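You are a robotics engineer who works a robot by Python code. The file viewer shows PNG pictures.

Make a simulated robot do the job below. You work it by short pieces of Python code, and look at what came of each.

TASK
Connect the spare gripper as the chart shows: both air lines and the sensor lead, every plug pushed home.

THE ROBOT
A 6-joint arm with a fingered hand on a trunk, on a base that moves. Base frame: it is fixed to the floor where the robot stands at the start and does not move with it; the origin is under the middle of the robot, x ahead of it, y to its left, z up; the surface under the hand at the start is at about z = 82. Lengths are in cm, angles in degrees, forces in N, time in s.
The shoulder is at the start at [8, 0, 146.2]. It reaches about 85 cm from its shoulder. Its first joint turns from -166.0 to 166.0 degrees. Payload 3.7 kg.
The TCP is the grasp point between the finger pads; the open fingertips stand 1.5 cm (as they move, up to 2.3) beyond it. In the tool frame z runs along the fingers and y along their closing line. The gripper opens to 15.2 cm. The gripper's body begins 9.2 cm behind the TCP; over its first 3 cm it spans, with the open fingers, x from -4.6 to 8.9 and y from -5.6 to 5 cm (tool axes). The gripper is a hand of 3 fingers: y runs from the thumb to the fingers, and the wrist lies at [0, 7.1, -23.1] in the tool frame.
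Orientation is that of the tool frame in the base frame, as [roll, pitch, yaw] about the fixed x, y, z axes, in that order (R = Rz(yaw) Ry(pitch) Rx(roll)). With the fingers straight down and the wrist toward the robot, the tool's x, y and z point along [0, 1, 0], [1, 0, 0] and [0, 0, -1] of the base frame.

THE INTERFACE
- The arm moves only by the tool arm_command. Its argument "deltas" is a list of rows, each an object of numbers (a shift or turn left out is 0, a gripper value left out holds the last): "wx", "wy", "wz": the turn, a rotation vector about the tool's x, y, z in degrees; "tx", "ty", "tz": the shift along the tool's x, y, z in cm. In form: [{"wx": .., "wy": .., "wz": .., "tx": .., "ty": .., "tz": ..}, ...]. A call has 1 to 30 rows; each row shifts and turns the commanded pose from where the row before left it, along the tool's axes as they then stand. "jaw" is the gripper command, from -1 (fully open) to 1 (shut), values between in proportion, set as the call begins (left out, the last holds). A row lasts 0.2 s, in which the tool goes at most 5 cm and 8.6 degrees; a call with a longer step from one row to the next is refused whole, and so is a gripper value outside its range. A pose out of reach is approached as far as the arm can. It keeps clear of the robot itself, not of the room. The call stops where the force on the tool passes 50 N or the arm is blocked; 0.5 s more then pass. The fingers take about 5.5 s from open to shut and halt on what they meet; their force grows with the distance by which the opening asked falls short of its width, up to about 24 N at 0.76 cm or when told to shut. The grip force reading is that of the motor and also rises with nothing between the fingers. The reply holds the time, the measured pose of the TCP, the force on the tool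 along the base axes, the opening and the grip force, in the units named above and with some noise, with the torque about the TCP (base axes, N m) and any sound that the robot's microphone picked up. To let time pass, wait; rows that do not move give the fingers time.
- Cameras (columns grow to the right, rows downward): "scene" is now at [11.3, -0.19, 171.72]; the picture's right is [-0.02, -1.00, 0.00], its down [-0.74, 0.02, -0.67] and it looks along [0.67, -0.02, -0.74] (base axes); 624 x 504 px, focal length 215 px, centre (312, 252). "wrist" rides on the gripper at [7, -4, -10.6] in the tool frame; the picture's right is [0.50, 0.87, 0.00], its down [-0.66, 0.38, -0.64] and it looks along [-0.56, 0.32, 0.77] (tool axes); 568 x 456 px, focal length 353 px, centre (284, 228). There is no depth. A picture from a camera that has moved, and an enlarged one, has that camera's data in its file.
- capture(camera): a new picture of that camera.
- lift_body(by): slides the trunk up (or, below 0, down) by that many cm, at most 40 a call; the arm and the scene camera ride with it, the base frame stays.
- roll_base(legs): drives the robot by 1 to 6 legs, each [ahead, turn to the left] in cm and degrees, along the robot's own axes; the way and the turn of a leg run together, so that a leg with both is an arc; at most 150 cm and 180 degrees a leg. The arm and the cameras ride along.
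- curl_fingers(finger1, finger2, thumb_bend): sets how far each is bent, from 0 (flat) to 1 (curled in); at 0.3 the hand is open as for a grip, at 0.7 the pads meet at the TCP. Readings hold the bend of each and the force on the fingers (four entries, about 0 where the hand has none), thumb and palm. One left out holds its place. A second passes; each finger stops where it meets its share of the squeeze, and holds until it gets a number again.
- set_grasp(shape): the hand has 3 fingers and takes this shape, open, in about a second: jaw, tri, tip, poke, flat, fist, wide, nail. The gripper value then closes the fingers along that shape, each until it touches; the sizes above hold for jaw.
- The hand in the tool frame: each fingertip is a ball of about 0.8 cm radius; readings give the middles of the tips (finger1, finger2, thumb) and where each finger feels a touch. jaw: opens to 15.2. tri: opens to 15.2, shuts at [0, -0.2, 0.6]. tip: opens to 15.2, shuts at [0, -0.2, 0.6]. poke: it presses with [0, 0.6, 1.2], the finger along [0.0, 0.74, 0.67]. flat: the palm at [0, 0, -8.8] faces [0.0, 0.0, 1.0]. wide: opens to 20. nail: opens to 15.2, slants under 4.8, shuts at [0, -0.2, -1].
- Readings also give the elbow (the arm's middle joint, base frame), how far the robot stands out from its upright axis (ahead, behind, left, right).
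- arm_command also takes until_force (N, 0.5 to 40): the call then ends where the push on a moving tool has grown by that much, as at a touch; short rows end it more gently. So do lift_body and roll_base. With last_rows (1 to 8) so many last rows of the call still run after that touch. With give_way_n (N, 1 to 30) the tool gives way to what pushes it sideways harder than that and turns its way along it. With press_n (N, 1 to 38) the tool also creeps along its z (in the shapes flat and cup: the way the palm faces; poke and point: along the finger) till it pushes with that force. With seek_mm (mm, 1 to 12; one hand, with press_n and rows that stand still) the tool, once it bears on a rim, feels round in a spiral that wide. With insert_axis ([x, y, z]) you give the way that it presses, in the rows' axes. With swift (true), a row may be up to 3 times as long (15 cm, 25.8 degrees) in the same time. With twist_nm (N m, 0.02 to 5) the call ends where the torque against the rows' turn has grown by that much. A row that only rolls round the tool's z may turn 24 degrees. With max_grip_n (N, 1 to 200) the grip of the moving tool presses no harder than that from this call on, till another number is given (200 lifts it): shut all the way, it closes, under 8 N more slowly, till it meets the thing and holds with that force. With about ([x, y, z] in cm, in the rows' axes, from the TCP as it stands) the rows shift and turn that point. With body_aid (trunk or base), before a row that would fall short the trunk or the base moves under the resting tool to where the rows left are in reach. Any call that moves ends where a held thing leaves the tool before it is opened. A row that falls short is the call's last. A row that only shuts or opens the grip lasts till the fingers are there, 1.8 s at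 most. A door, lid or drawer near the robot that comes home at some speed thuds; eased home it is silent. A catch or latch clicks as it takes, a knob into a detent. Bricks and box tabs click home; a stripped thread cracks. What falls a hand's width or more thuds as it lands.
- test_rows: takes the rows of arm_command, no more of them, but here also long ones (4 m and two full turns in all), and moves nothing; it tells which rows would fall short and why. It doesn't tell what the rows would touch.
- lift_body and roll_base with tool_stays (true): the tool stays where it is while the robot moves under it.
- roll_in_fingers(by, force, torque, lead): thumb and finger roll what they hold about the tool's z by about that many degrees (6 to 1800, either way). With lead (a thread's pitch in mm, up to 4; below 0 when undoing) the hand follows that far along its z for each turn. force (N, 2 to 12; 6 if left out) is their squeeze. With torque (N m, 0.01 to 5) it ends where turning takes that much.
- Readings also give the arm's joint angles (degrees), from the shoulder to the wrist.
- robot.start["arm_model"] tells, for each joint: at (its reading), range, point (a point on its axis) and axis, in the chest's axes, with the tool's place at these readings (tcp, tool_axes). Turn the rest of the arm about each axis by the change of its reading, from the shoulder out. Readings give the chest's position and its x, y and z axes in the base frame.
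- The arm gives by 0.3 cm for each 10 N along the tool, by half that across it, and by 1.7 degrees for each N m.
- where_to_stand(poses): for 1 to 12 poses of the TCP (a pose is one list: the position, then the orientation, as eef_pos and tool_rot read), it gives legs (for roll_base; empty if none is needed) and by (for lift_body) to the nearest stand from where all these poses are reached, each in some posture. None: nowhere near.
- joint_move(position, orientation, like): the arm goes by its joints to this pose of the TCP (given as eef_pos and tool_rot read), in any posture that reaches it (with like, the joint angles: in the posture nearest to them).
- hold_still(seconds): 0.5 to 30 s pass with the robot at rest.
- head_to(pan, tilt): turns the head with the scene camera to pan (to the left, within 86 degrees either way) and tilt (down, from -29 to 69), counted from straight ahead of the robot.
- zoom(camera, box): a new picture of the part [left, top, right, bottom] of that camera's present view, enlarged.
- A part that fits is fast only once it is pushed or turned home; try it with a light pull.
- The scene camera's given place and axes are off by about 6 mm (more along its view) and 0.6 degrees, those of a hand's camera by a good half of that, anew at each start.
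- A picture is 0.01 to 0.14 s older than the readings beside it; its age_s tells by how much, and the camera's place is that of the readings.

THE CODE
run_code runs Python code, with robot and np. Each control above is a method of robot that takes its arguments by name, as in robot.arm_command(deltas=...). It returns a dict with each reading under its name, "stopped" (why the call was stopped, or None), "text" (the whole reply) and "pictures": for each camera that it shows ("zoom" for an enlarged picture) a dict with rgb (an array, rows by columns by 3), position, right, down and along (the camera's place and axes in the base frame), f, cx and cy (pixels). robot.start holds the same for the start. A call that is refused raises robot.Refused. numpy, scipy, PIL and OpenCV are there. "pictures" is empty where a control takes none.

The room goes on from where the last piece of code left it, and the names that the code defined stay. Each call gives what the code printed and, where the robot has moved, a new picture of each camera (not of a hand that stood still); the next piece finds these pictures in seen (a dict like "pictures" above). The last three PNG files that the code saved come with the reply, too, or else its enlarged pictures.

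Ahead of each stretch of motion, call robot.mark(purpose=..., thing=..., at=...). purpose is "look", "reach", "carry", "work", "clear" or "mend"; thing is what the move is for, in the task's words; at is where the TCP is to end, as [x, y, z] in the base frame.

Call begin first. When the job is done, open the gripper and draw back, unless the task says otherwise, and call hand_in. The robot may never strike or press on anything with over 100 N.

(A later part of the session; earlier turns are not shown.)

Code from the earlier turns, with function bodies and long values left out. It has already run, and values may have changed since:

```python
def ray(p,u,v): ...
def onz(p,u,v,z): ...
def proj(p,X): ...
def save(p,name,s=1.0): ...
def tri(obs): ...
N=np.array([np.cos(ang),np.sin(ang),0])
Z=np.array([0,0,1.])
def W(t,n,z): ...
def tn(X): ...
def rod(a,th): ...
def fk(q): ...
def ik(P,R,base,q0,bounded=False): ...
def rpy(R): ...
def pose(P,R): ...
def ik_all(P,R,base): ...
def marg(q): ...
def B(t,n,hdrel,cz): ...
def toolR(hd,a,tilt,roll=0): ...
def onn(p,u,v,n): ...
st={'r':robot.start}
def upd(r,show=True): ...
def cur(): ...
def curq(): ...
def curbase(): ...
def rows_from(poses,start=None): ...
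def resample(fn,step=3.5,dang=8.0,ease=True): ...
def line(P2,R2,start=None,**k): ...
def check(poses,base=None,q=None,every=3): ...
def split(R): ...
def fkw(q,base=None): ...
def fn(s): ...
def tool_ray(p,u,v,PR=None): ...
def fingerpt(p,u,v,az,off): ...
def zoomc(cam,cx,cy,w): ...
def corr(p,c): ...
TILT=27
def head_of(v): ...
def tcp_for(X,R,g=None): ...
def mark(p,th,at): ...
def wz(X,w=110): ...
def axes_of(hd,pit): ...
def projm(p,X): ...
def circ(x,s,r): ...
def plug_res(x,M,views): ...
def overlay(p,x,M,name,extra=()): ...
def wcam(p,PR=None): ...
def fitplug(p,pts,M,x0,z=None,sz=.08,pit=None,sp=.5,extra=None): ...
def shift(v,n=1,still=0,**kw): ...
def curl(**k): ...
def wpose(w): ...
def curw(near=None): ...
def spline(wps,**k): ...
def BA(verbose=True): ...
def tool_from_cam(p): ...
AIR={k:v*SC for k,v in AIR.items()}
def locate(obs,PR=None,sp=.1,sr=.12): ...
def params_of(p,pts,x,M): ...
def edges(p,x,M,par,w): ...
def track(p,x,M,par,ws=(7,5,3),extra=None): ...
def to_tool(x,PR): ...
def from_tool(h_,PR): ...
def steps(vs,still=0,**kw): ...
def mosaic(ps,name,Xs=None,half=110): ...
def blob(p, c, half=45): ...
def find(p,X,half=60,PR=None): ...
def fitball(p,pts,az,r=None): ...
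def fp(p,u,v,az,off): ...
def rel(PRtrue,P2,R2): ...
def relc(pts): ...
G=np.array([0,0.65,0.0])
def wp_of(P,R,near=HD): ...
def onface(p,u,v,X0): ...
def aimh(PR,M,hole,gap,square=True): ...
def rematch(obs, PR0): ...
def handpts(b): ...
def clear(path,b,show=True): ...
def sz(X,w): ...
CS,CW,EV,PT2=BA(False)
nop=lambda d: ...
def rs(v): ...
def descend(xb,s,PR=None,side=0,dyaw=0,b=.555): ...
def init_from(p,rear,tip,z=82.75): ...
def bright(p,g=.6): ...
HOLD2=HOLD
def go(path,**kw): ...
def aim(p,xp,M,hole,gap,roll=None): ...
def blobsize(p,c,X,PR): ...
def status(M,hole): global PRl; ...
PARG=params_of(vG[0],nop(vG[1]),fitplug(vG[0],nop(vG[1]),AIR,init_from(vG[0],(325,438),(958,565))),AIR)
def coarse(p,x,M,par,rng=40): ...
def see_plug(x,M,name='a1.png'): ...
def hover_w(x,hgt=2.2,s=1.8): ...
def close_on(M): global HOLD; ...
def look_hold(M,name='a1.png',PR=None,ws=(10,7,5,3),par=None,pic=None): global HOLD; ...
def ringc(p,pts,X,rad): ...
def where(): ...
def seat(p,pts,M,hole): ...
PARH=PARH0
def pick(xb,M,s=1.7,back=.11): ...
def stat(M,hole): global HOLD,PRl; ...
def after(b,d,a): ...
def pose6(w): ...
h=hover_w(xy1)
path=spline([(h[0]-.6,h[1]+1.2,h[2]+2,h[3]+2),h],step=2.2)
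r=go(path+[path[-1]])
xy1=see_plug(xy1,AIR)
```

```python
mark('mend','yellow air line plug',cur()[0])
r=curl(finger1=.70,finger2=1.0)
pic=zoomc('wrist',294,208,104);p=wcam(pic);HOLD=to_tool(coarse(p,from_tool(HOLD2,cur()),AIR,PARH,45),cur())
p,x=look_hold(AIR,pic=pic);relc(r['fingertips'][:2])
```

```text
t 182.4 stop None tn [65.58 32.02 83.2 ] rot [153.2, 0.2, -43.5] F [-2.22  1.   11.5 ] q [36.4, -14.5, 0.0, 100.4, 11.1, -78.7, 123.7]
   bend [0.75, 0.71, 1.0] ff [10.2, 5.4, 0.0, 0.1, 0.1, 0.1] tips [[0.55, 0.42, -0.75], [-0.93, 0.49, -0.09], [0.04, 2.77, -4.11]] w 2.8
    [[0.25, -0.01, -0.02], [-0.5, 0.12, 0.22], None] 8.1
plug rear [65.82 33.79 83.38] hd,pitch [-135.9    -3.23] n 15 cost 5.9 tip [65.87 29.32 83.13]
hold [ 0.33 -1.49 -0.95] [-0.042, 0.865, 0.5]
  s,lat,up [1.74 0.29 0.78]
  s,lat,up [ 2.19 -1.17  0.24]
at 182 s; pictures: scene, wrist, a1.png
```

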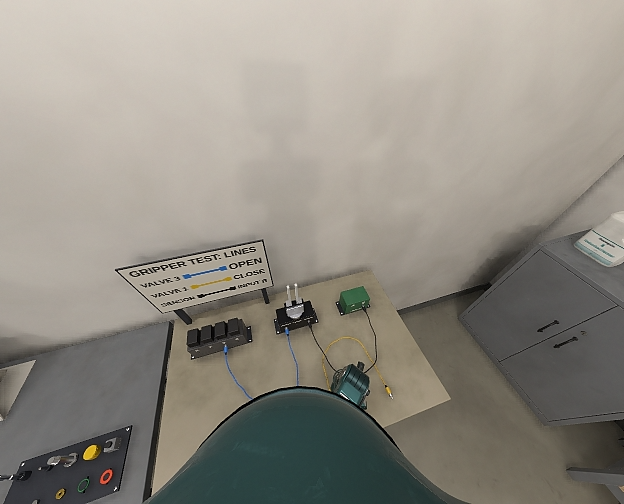

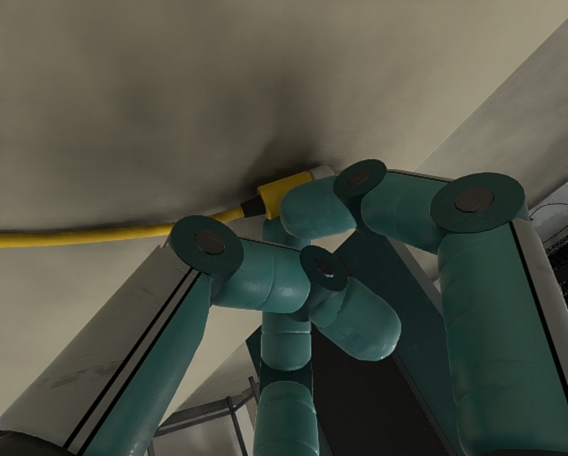

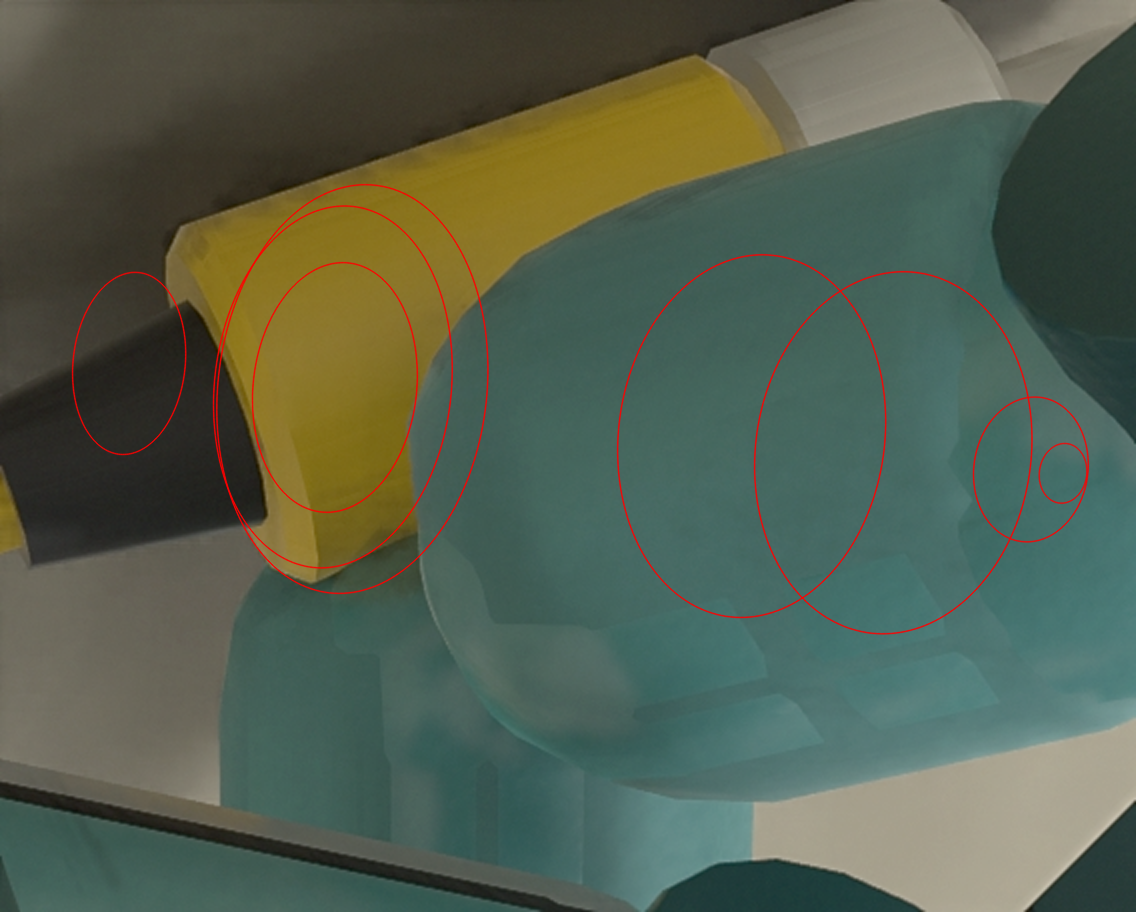

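```python
mark('mend','yellow air line plug',cur()[0]+1.6*Z)
r=steps([.5*Z,.7*Z,.7*Z])
r=curl(finger1=.555,finger2=.555)
pw=wcam(robot.capture(camera='wrist')['pictures']['wrist'])
```

```text
t 183.4 stop stopped in row 3: the held thing left the tool; the commanded pose is now the measured one tn [65.58 31.87 84.83] rot [153.1, 0.4, -43.4] F [ 0.19  0.78 -0.2 ] q [36.7, -15.3, 0.0, 104.7, 11.0, -82.3, 124.1]
   bend [0.7, 0.75, 1.0] ff [0.1, 0.1, 0.0, 0.1, 0.1, 0.1] tips [[0.98, 0.57, 0.2], [-0.27, 0.13, -0.49], [0.03, 2.85, -4.32]] w 3.65
    ['stops so far: 1', 'stopped in row 3: the held thing left the tool; the commanded pose is now the measured one'] 
t 184.6 stop None tn [65.56 31.87 84.84] rot [153.1, 0.4, -43.4] F [0.28 0.15 1.4 ] q [36.6, -15.3, 0.0, 104.8, 11.0, -82.3, 124.2]
   bend [0.55, 0.55, 1.0] ff [0.0, 0.1, 0.0, 0.0, 0.1, 0.0] tips [[3.2, 1.79, 0.62], [-3.14, 1.78, 0.5], [0.03, 2.85, -4.32]] w 4.41
    None 0.1
at 185 s; pictures: scene, wrist
```

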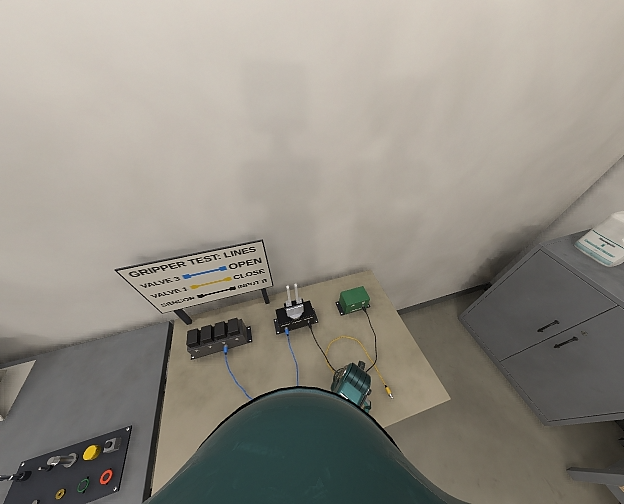

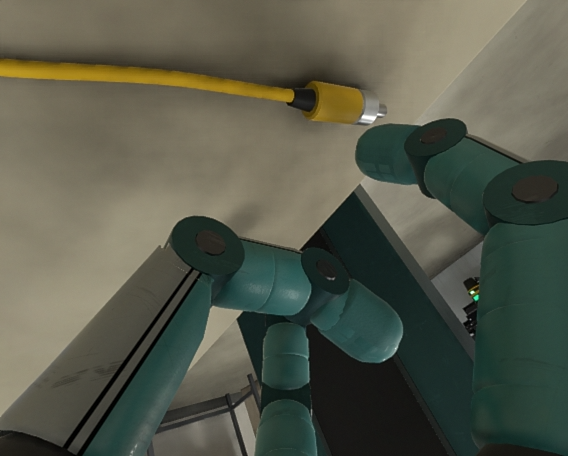

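```python
a=onz(pw,291,97,82.75);b=onz(pw,386,111,82.75);print(tn(a),tn(b),head_of(b-a))
xy1=see_plug(np.r_[a,head_of(b-a),0],AIR)
```

```text
[68.57 32.86 82.75] [69.62 28.48 82.75] -122.94646011052518
plug rear [68.67 32.5  82.83] hd,pitch [-125.55   -0.74] n 7 cost 0.5 tip [69.52 28.1  82.77]
at 187 s; pictures: a1.png
```

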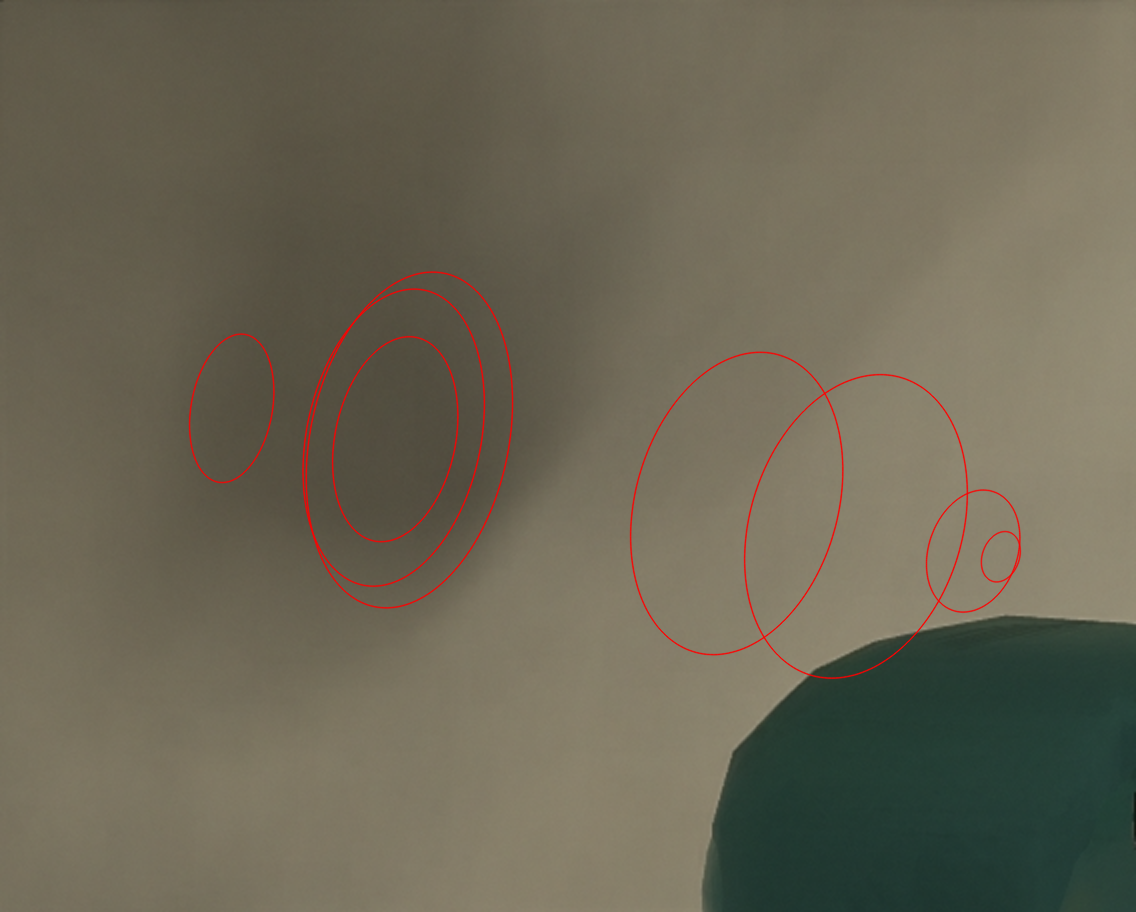

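```python
w=robot.capture(camera='wrist')['pictures']['wrist'];pw=wcam(w);save(w,'b.png');ps=zoomc('scene',350,370,150);save(ps,'c.png')
```

```text
at 190 s; pictures: b.png, c.png
```

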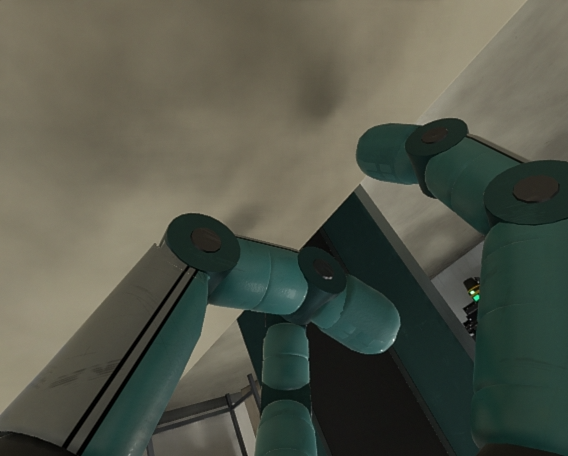

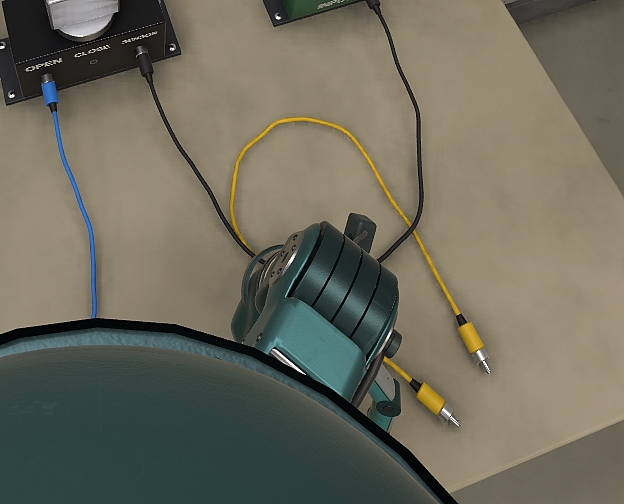

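```python
pc=corr(ps,CS);print(tn(onz(pc,411,381,82.75)),tn(onz(pc,459,426,82.75)),tn(onz(pc,458,315,82.75)),tn(onz(pc,490,374,82.75)))
ps=zoomc('scene',383,400,50);save(ps,'c.png')
```

```text
[74.83 32.18 82.75] [77.09 28.35 82.75] [80.97 35.24 82.75] [81.34 30.7  82.75]
at 193 s; pictures: c.png
```

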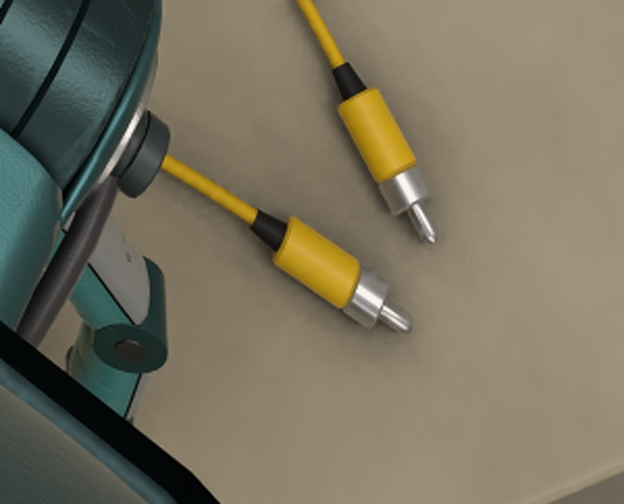

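```python
pc=corr(ps,CS);print(tn(onz(pc,254,218,82.75)),tn(onz(pc,412,326,82.75)))
ps=zoomc('scene',383,400,50);save(ps,'c.png')
```

```text
[76.86 32.69 82.75] [79.76 29.23 82.75]
at 195 s; pictures: c.png
```

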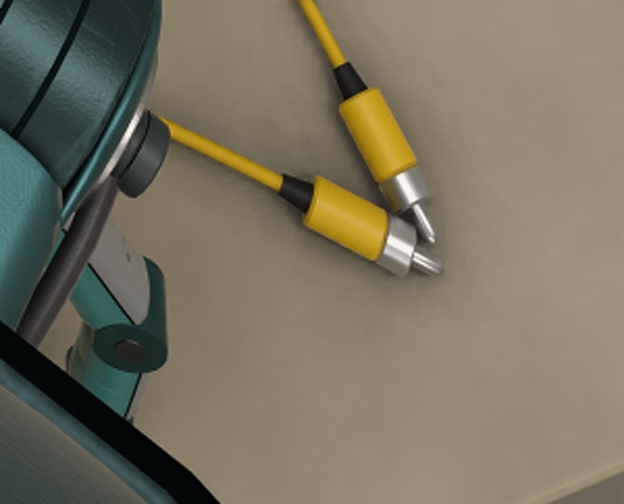

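```python
ps=zoomc('scene',383,400,50);save(ps,'c.png')
```

```text
at 195 s; pictures: c.png
```

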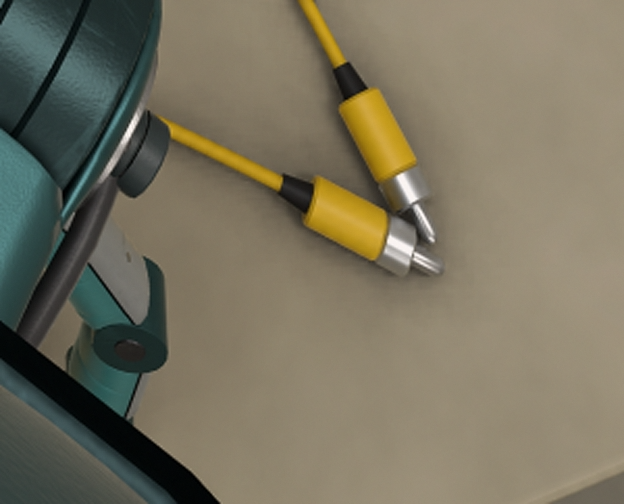

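```python
pc=corr(ps,CS);a,b=onz(pc,281,183,82.75),onz(pc,444,269,82.75);xy1=np.r_[a,head_of(b-a),0]
a2,b2=onz(pc,340,66,82.75),onz(pc,434,243,82.75);xy2=np.r_[a2,head_of(b2-a2),0];print(tn(a),tn(b),xy1[3],tn(a2),tn(b2),xy2[3])
h=hover_w(xy1,2.6,-1.4);c=curw(-130)
path=spline([((c[0]+h[0])/2,(c[1]+h[1])/2,86.2,(c[3]+h[3])/2),h],step=2.5,dang=8)
mark('mend','yellow air line plug',path[-1][0]-2.2*Z)
r=go(path+[path[-1]]);xy1=see_plug(xy1,AIR);xy2=see_plug(xy2,AIR,'a2.png')
```

```text
[77.98 33.2  82.75] [81.28 30.11 82.75] -89.68254478375941 [81.02 35.24 82.75] [81.34 30.71 82.75] -132.52310217738716
t 196.6 stop None tn [76.56 34.59 85.71] rot [153.0, -0.1, 0.2] F [ 0.21  0.22 -0.3 ] q [44.6, -2.9, 0.0, 94.9, 12.6, -95.6, 74.2]
   bend [0.55, 0.55, 0.99] ff [0.1, 0.1, 0.1, 0.0, 0.0, 0.1] tips [[3.2, 1.79, 0.62], [-3.21, 1.84, 0.58], [0.04, 2.95, -4.05]] w 4.24
    ['stops so far: 1']
plug rear [78.04 33.53 82.87] hd,pitch [-89.11   0.58] n 29 cost 5.9 tip [81.34 30.5  82.92]
plug rear [81.15 35.5  82.82] hd,pitch [-132.76   -0.24] n 21 cost 2.4 tip [81.44 31.03 82.8 ]
at 197 s; pictures: scene, wrist, a1.png, a2.png
```

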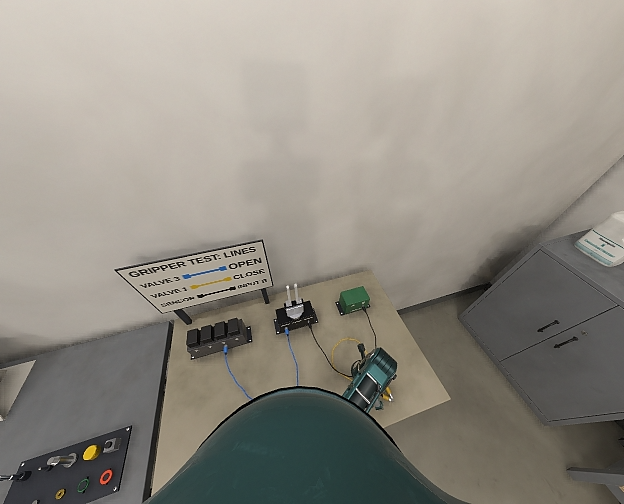

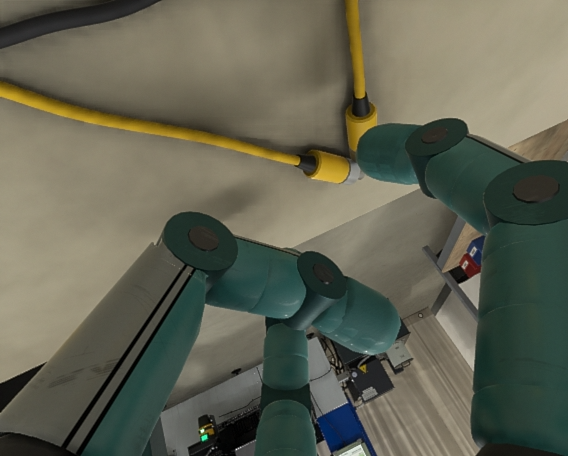

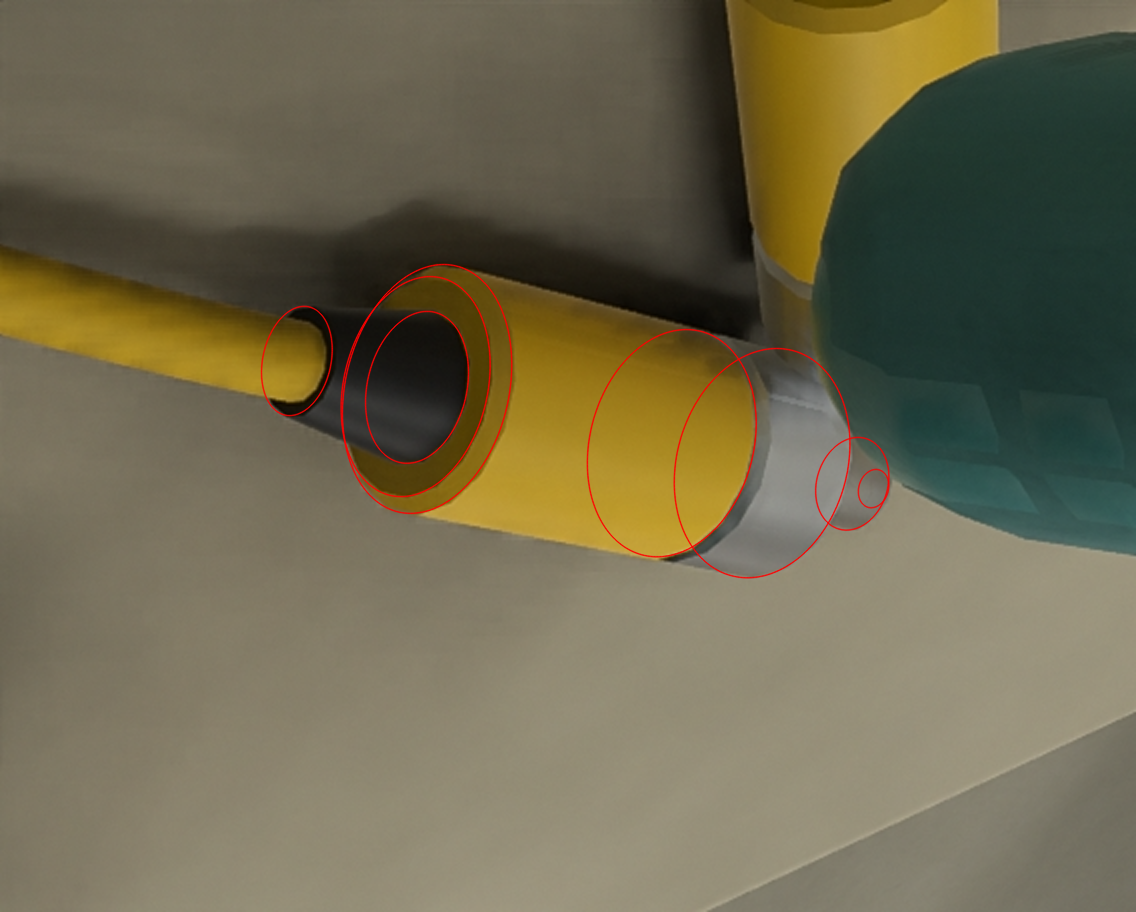

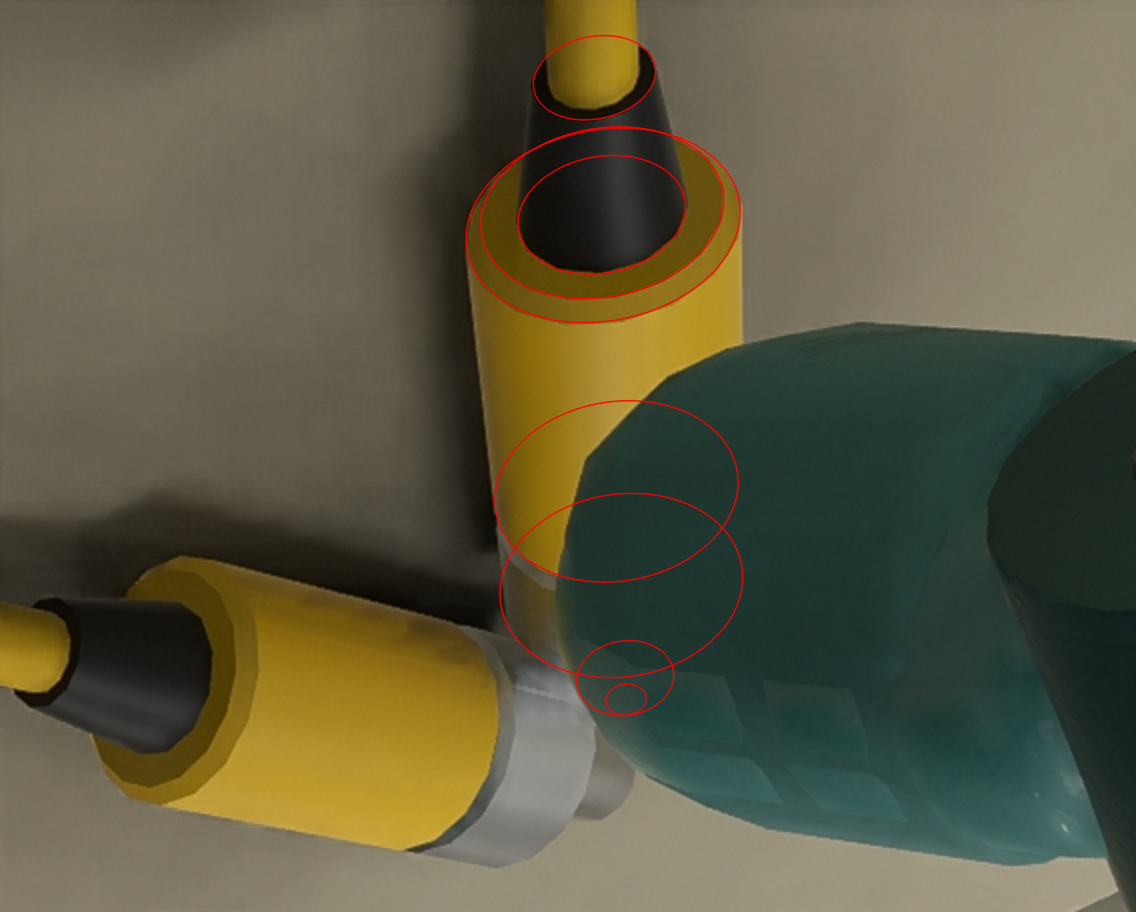

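```python
r=curl(finger1=.64,finger2=.64)
def gw(u,s,lat,z):
    hd=xy1[3]+u*(-110-xy1[3]);rear=xy1[:3]+u*(W(73.9,32.1,82.75)-xy1[:3])-.8*u*(1-u)*N
    f,l,_=axes_of(hd,0);g=tn(rear+s*f+lat*l);return wpose(np.r_[g[0],g[1],z,hd,TILT,0,0])
print(axes_of(-90,0))
path=[gw(0,-1.0,-.1,85.2),gw(0,-.6,-.2,84.7),gw(0,-.3,-.24,84.2),gw(0,-.15,-.24,83.8),gw(0,.1,-.28,83.55),gw(0,.4,-.38,83.5)]
for u,s in zip([.04,.1,.17,.25,.34,.43,.52,.61,.7,.78,.85,.91,.95,.98,1,1,1],[.6,.8,1.,1.15,1.3,1.4]+[1.5]*11): path.append(gw(u,s,-.4,83.5))
mark('mend','yellow air line plug',path[-1][0])
r=go(path,until_force=4)
```

```text
t 197.6 stop None tn [76.54 34.61 85.71] rot [153.0, -0.1, 0.1] F [ 0.15 -0.42  1.6 ] q [44.6, -2.9, 0.0, 94.9, 12.6, -95.5, 74.3]
   bend [0.64, 0.64, 1.0] ff [0.0, 0.0, 0.0, 0.1, 0.1, 0.0] tips [[1.79, 1.0, 0.59], [-1.83, 0.96, 0.62], [0.04, 2.95, -4.05]] w 3.79
    None 0.0
(array([ 0., -1.,  0.]), array([ 1.,  0., -0.]), array([0., 0., 1.]))
t 199.6 stop stopped in row 7: the force on the tool changed by as much as was asked; the commanded pose now lies on the row's line, as far along as the tool got tn [77.44 33.65 83.21] rot [152.9, -0.1, 0.8] F [-0.22  0.21  4.7 ] q [47.2, -1.6, 0.0, 88.2, 12.2, -90.9, 69.8]
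   bend [0.64, 0.64, 1.0] ff [2.9, 1.8, 0.0, 0.1, 0.1, 0.1] tips [[1.66, 1.01, 0.7], [-1.7, 1.05, 0.66], [0.04, 2.95, -4.05]] w 3.82
    ['touch: [[1.81, 0.57, 1.54], [-1.89, 0.49, 1.62], -]', 'stops so far: 1', "stopped in row 7: the force on the tool changed by as much as was asked; the commanded pose now lies on the row's line, as far along as the tool got"]
at 200 s; pictures: scene, wrist
```

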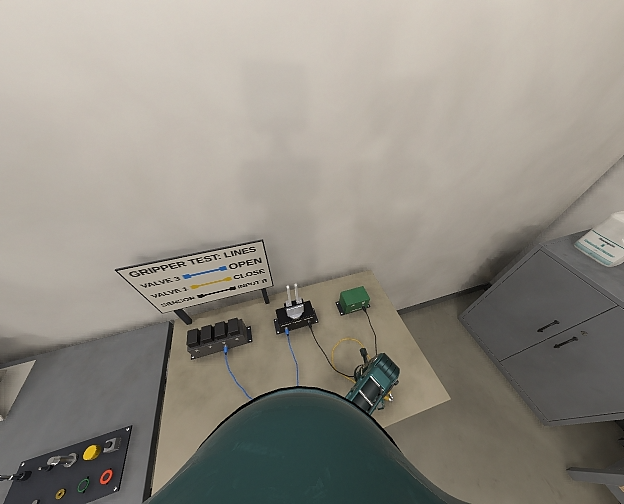

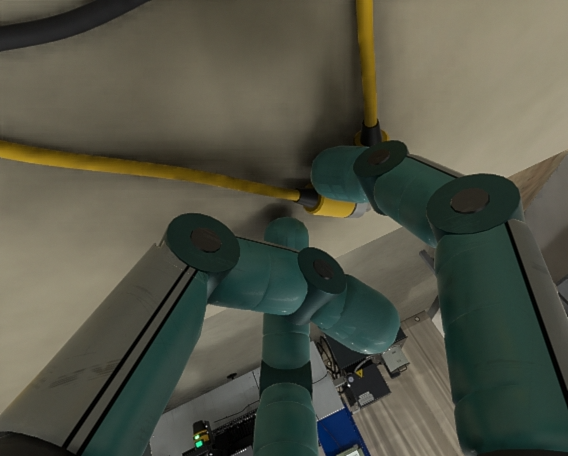

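```python
path=[gw(.03,.5,-.4,83.75)]
for u,s in zip([.1,.17,.25,.34,.43,.52,.61,.7,.78,.85,.91,.95,.98,1,1,1],[.8,1.,1.15,1.3,1.4]+[1.5]*11): path.append(gw(u,s,-.4,83.72))
r=go(path,until_force=4)
```

```text
t 200.6 stop stopped in row 4: the held thing left the tool; the commanded pose is now the measured one tn [77.64 32.48 83.26] rot [153.1, 0.3, -2.6] F [-0.58  0.69  1.4 ] q [49.0, -1.8, 0.0, 88.4, 12.4, -91.1, 71.4]
   bend [0.63, 0.64, 1.0] ff [0.4, 0.1, 0.0, 0.0, 0.1, 0.0] tips [[1.78, 0.95, 0.62], [-1.71, 1.01, 0.68], [0.04, 2.95, -4.05]] w 3.84
    ['touch: [[1.63, 0.7, 1.33], -, -]', 'stops so far: 1', 'stopped in row 4: the held thing left the tool; the commanded pose is now the measured one']
at 201 s; pictures: scene, wrist
```

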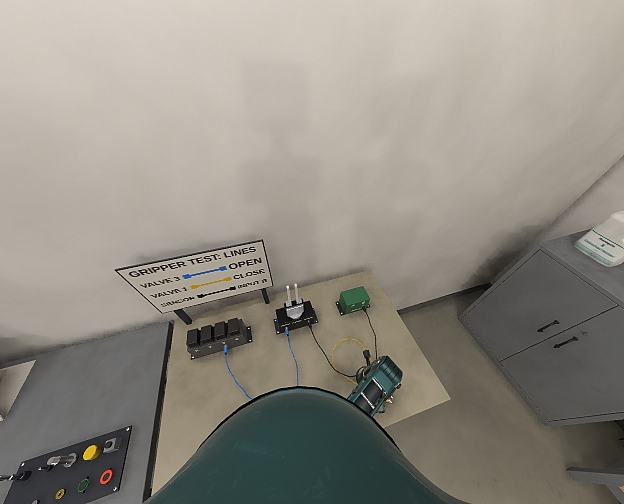

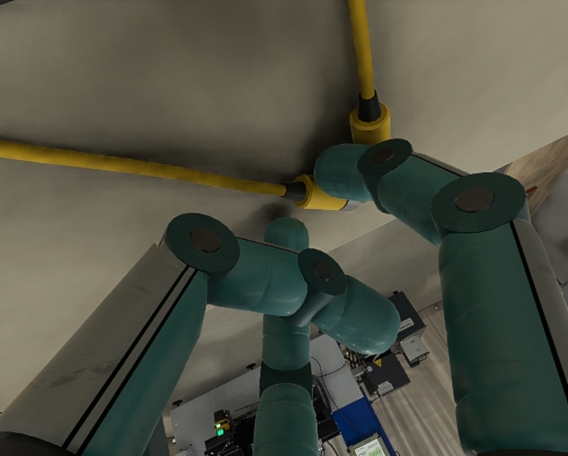

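```python
path=[]
for u,s in zip([.22,.3,.39,.48,.57,.66,.75,.83,.9,.95,.98,1,1,1],[1.15,1.3,1.4]+[1.5]*11): path.append(gw(u,s,-.4,83.74))
r=go(path,until_force=4)
x=gw(1,0,0,82.75);xg=np.r_[W(73.9,32.1,82.75),-110,0]
save(wz(xg[:3]+2*axes_of(-110,0)[0],150),'b.png')
```

```text
t 203.8 stop None tn [73.93 31.26 83.27] rot [153.0, 0.1, -19.8] F [-0.12 -0.71 -0.4 ] q [47.6, -6.5, 0.0, 93.7, 12.9, -87.2, 89.7]
   bend [0.64, 0.64, 1.0] ff [0.1, 0.0, 0.0, 0.1, 0.0, 0.0] tips [[1.72, 0.99, 0.56], [-1.71, 1.01, 0.68], [0.04, 2.95, -4.05]] w 3.8
    ['mean force: [-0.27, -0.02, 0.11]', 'stops so far: 1']
at 204 s; pictures: scene, wrist, b.png
```

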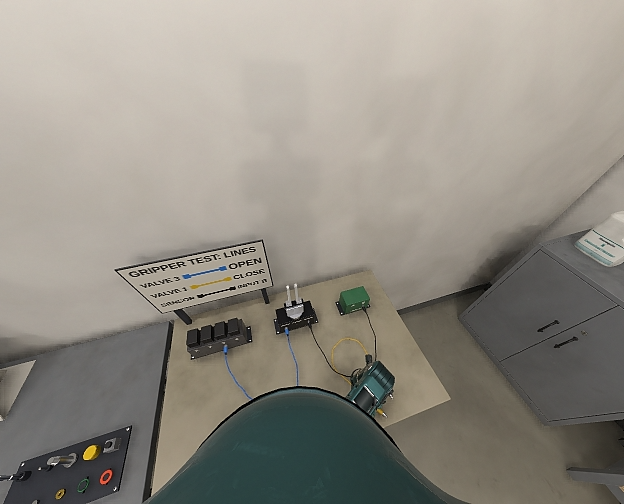

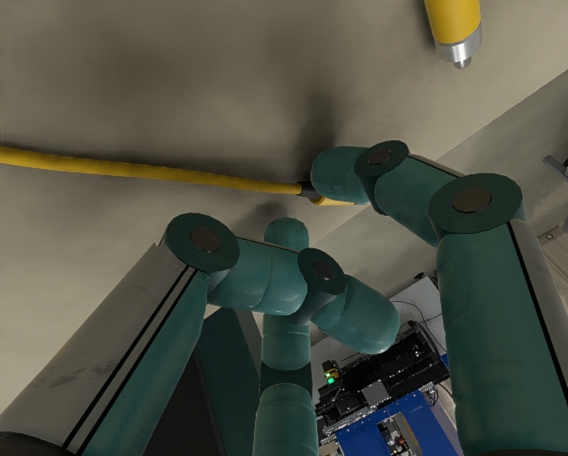

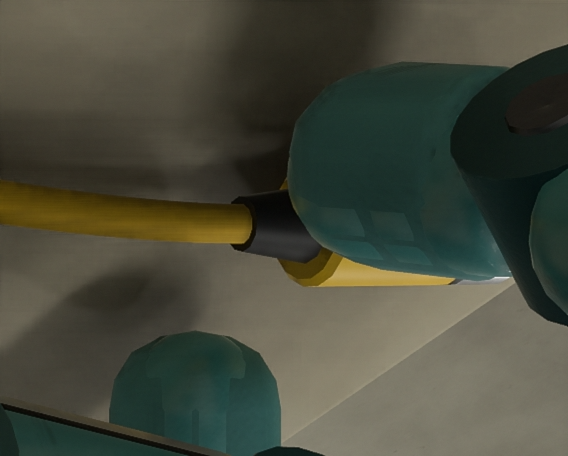

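```python
pw=wcam(robot.capture(camera='wrist')['pictures']['wrist']);a=onz(pw,301,188,82.75);print(tn(a),'edge',tn(onz(pw,320,240,82.1)),tn(onz(pw,560,66,82.1)))
r=curl(finger1=.555,finger2=.555)
xy1=see_plug(np.r_[a,-100,0],AIR)
```

```text
[74.69 31.05 82.75] edge [73.36 25.6  82.1 ] [86.1  26.34 82.1 ]
t 204.7 stop None tn [73.92 31.25 83.26] rot [153.0, 0.1, -19.8] F [-0.07 -0.07 -1.3 ] q [47.6, -6.5, 0.0, 93.7, 12.9, -87.2, 89.7]
   bend [0.55, 0.55, 1.0] ff [0.0, 0.0, 0.0, 0.1, 0.1, 0.0] tips [[3.11, 1.74, 0.62], [-3.1, 1.89, 0.57], [0.04, 2.95, -4.05]] w 4.17
    None 0.1
plug rear [74.69 31.15 82.71] hd,pitch [-102.4     0.03] n 28 cost 5.7 tip [77.2  27.45 82.71]
at 205 s; pictures: scene, wrist, a1.png
```

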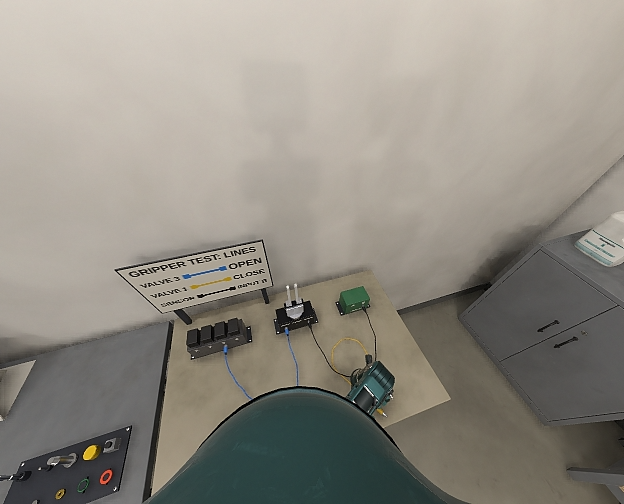

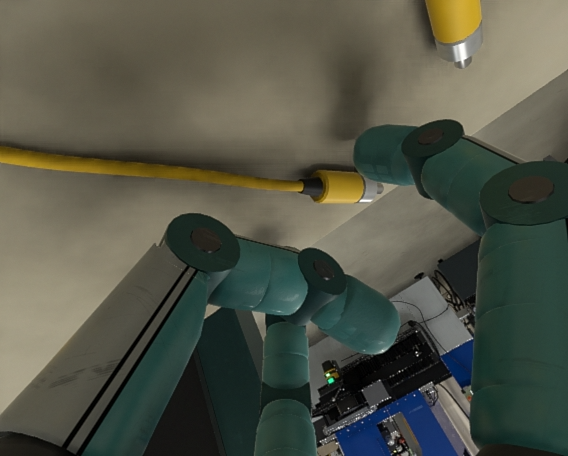

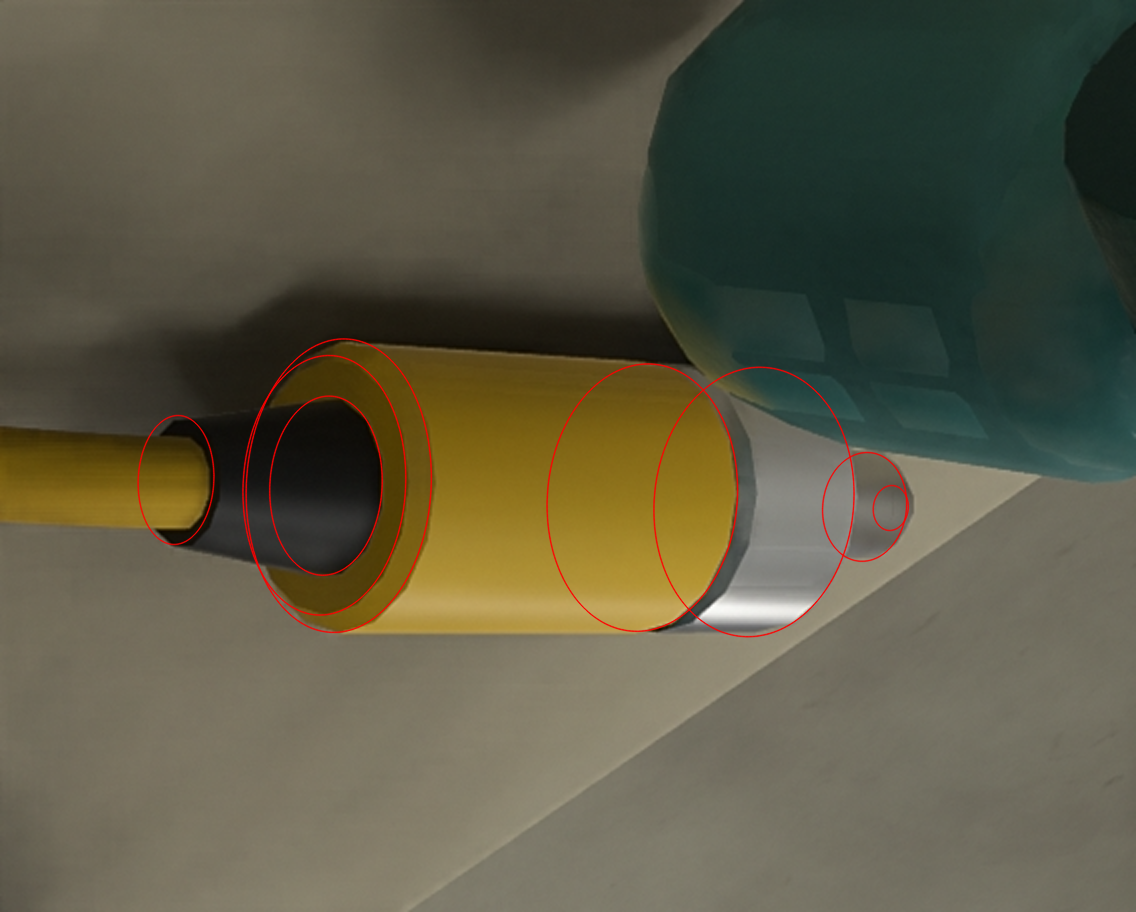

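```python
def grip_pose(xb,s=1.7,h=.45):
    f,l,u=axes_of(xb[3],0);Xg=xb[:3]+s*f;Xg[2]=xb[2]+h;Rg=toolR(xb[3],90,TILT);return tcp_for(Xg,Rg),Rg
def centre(xb,M):
    P,R=cur();p=wcam(wz(xb[:3]+2.2*axes_of(*xb[3:])[0],120));zg=(P+R@G)[2]
    x=track(p,coarse(p,xb,M,PARG),M,PARG,(8,6,4,3),lambda v:[(v[2]-82.73)/.06,(v[4]-.5)/.5]);overlay(p,x,M,'a1.png')
    o,f=to_tool(x,(P,R));off=(o+2.0*f)[0];print('off-centre',off.round(3),'height',(zg-x[2]).round(2),'s',((G-o)@f).round(2));return x,off
Pg,Rg=grip_pose(xy1);mark('reach','yellow air line plug',Pg)
path=line(Pg,Rg,step=.6);r=go(path+[path[-1]]*2,until_force=3);xy1,off=centre(xy1,AIR)
```

```text
t 206.1 stop None tn [75.28 30.22 82.89] rot [153.0, 0.0, -12.6] F [0.06 0.36 0.3 ] q [51.1, -6.0, 0.0, 92.3, 12.8, -88.7, 79.0]
   bend [0.55, 0.55, 1.0] ff [0.0, 0.0, 0.0, 0.0, 0.0, 0.1] tips [[3.11, 1.74, 0.62], [-3.15, 1.73, 0.64], [0.04, 2.95, -4.05]] w 4.19
    ['mean force: [0.03, -0.11, 0.03]', 'stops so far: 1']
plug rear [74.71 31.06 82.73] hd,pitch [-102.35    0.36] n 30 cost 5.2 tip [77.22 27.35 82.76]
off-centre 0.0 height 0.46 s 1.6
at 206 s; pictures: scene, wrist, a1.png
```

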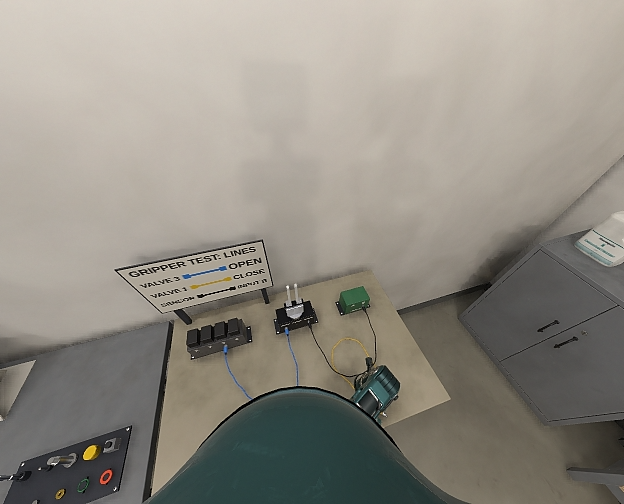

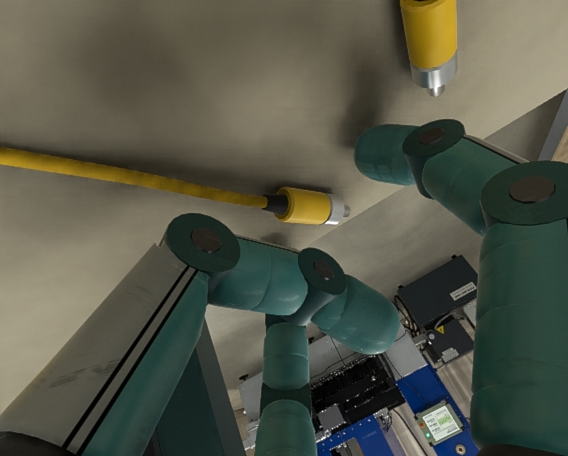

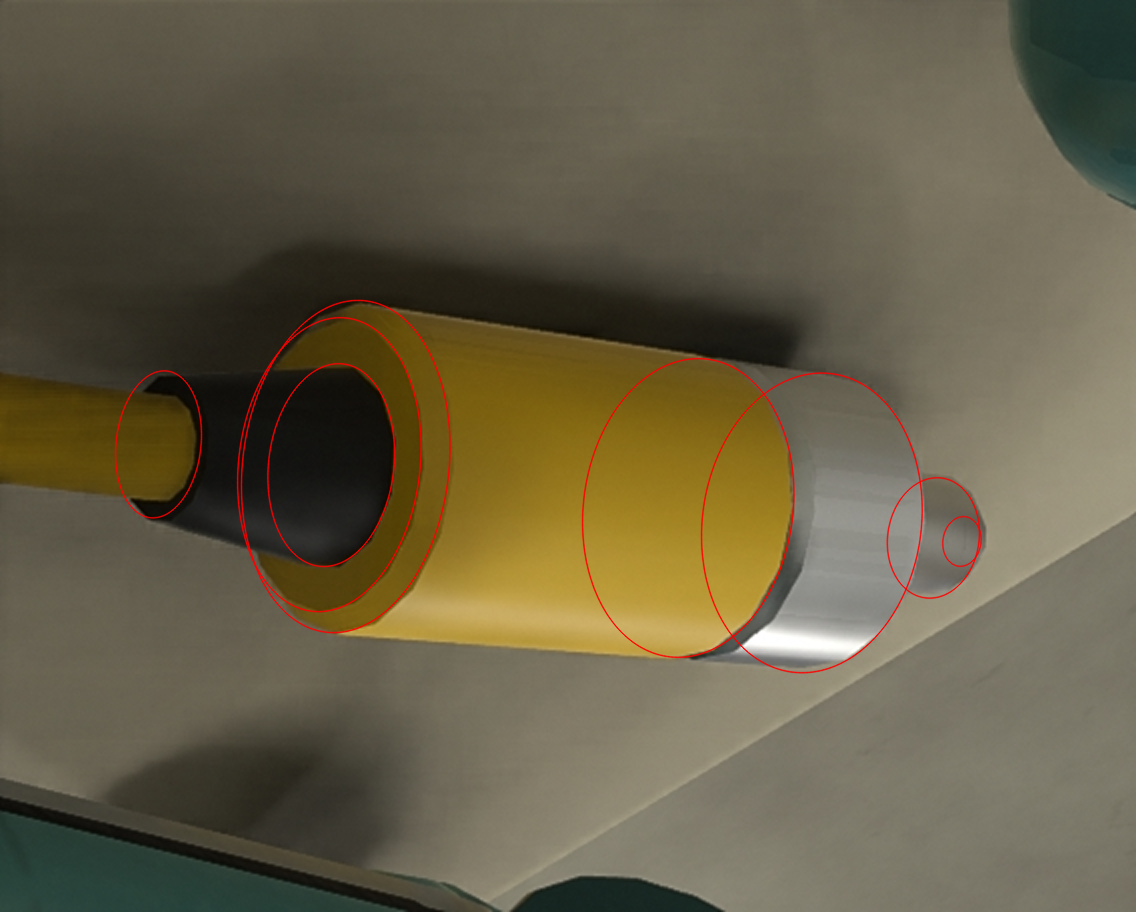

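```python
p,x=close_on(AIR)
```

```text
t 207.4 stop None tn [75.26 30.21 82.93] rot [153.0, -0.1, -12.6] F [-0.19 -0.78  0.5 ] q [51.1, -6.0, 0.0, 92.3, 12.8, -88.7, 79.1]
   bend [0.67, 0.72, 1.0] ff [11.1, 11.3, 0.0, 0.0, 0.1, 0.0] tips [[1.54, 0.91, 0.22], [-0.81, 0.51, -0.28], [0.04, 2.95, -4.05]] w 3.44
    [[0.96, 0.89, 0.76], [-0.21, 0.69, 0.57], None] 11.4
plug rear [74.81 31.09 82.52] hd,pitch [-95.92   2.93] n 24 cost 3.4 tip [77.72 27.7  82.75]
hold [ 0.12 -1.06 -0.09] [0.116, 0.907, 0.405]
  s,lat,up [2.21 0.59 0.02]
  s,lat,up [ 1.82 -0.54  0.12]
  s,lat,up [2.08 1.19 0.53]
  s,lat,up [ 1.24 -1.08  0.82]
at 207 s; pictures: scene, wrist, a1.png
```

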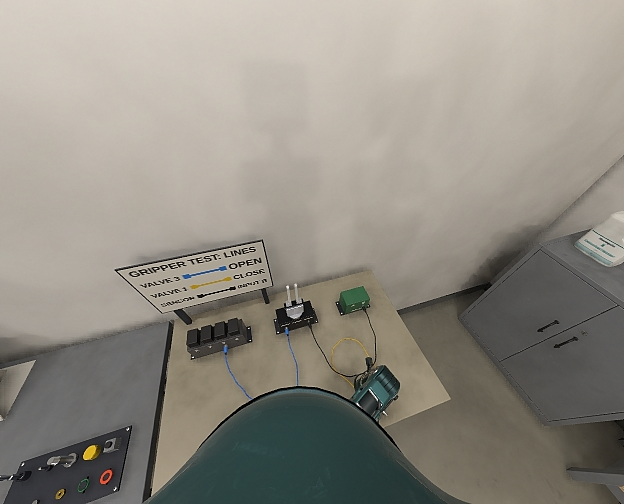

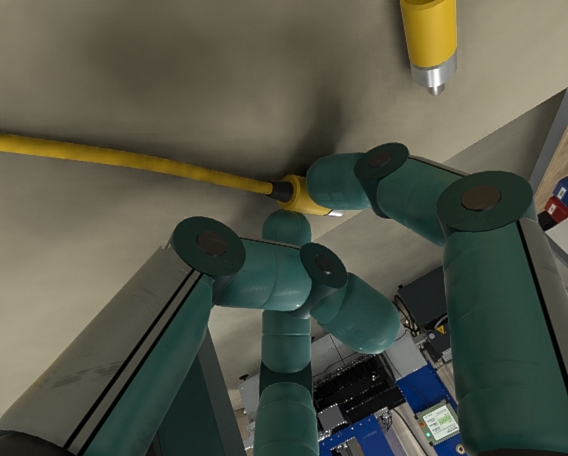

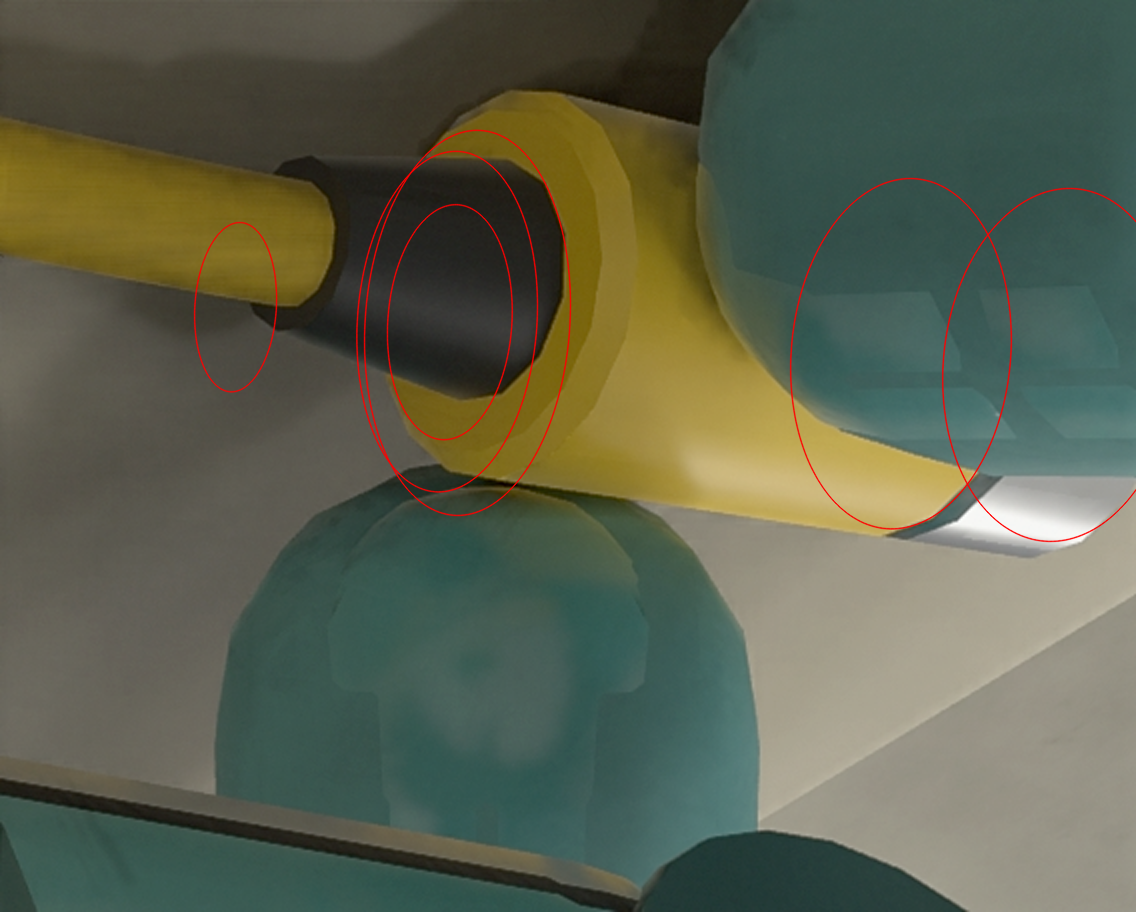

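```python
r=st['r'];pic=zoomc('wrist',298,200,104);p=wcam(pic)
HOLD=(np.array([.62,-.9,-.2]),np.array([-.12,.89,.44])/np.linalg.norm([-.12,.89,.44]))
HOLD=to_tool(coarse(p,from_tool(HOLD,cur()),AIR,PARH,40),cur())
p,x=look_hold(AIR,pic=pic);p,x=look_hold(AIR,pic=pic);relc(r['touch']);relc(r['fingertips'][:2])
```

```text
plug rear [75.1  31.29 82.59] hd,pitch [-104.47    0.92] n 36 cost 3.1 tip [77.48 27.5  82.67]
hold [ 0.47 -1.03 -0.15] [-0.033, 0.898, 0.439]
plug rear [75.1  31.29 82.59] hd,pitch [-104.19    1.12] n 36 cost 3.7 tip [77.49 27.51 82.68]
hold [ 0.47 -1.03 -0.15] [-0.028, 0.899, 0.436]
  s,lat,up [2.11 0.55 0.02]
  s,lat,up [ 1.88 -0.63  0.11]
  s,lat,up [1.88 1.12 0.52]
  s,lat,up [ 1.37 -1.24  0.79]
at 207 s; pictures: a1.png
```

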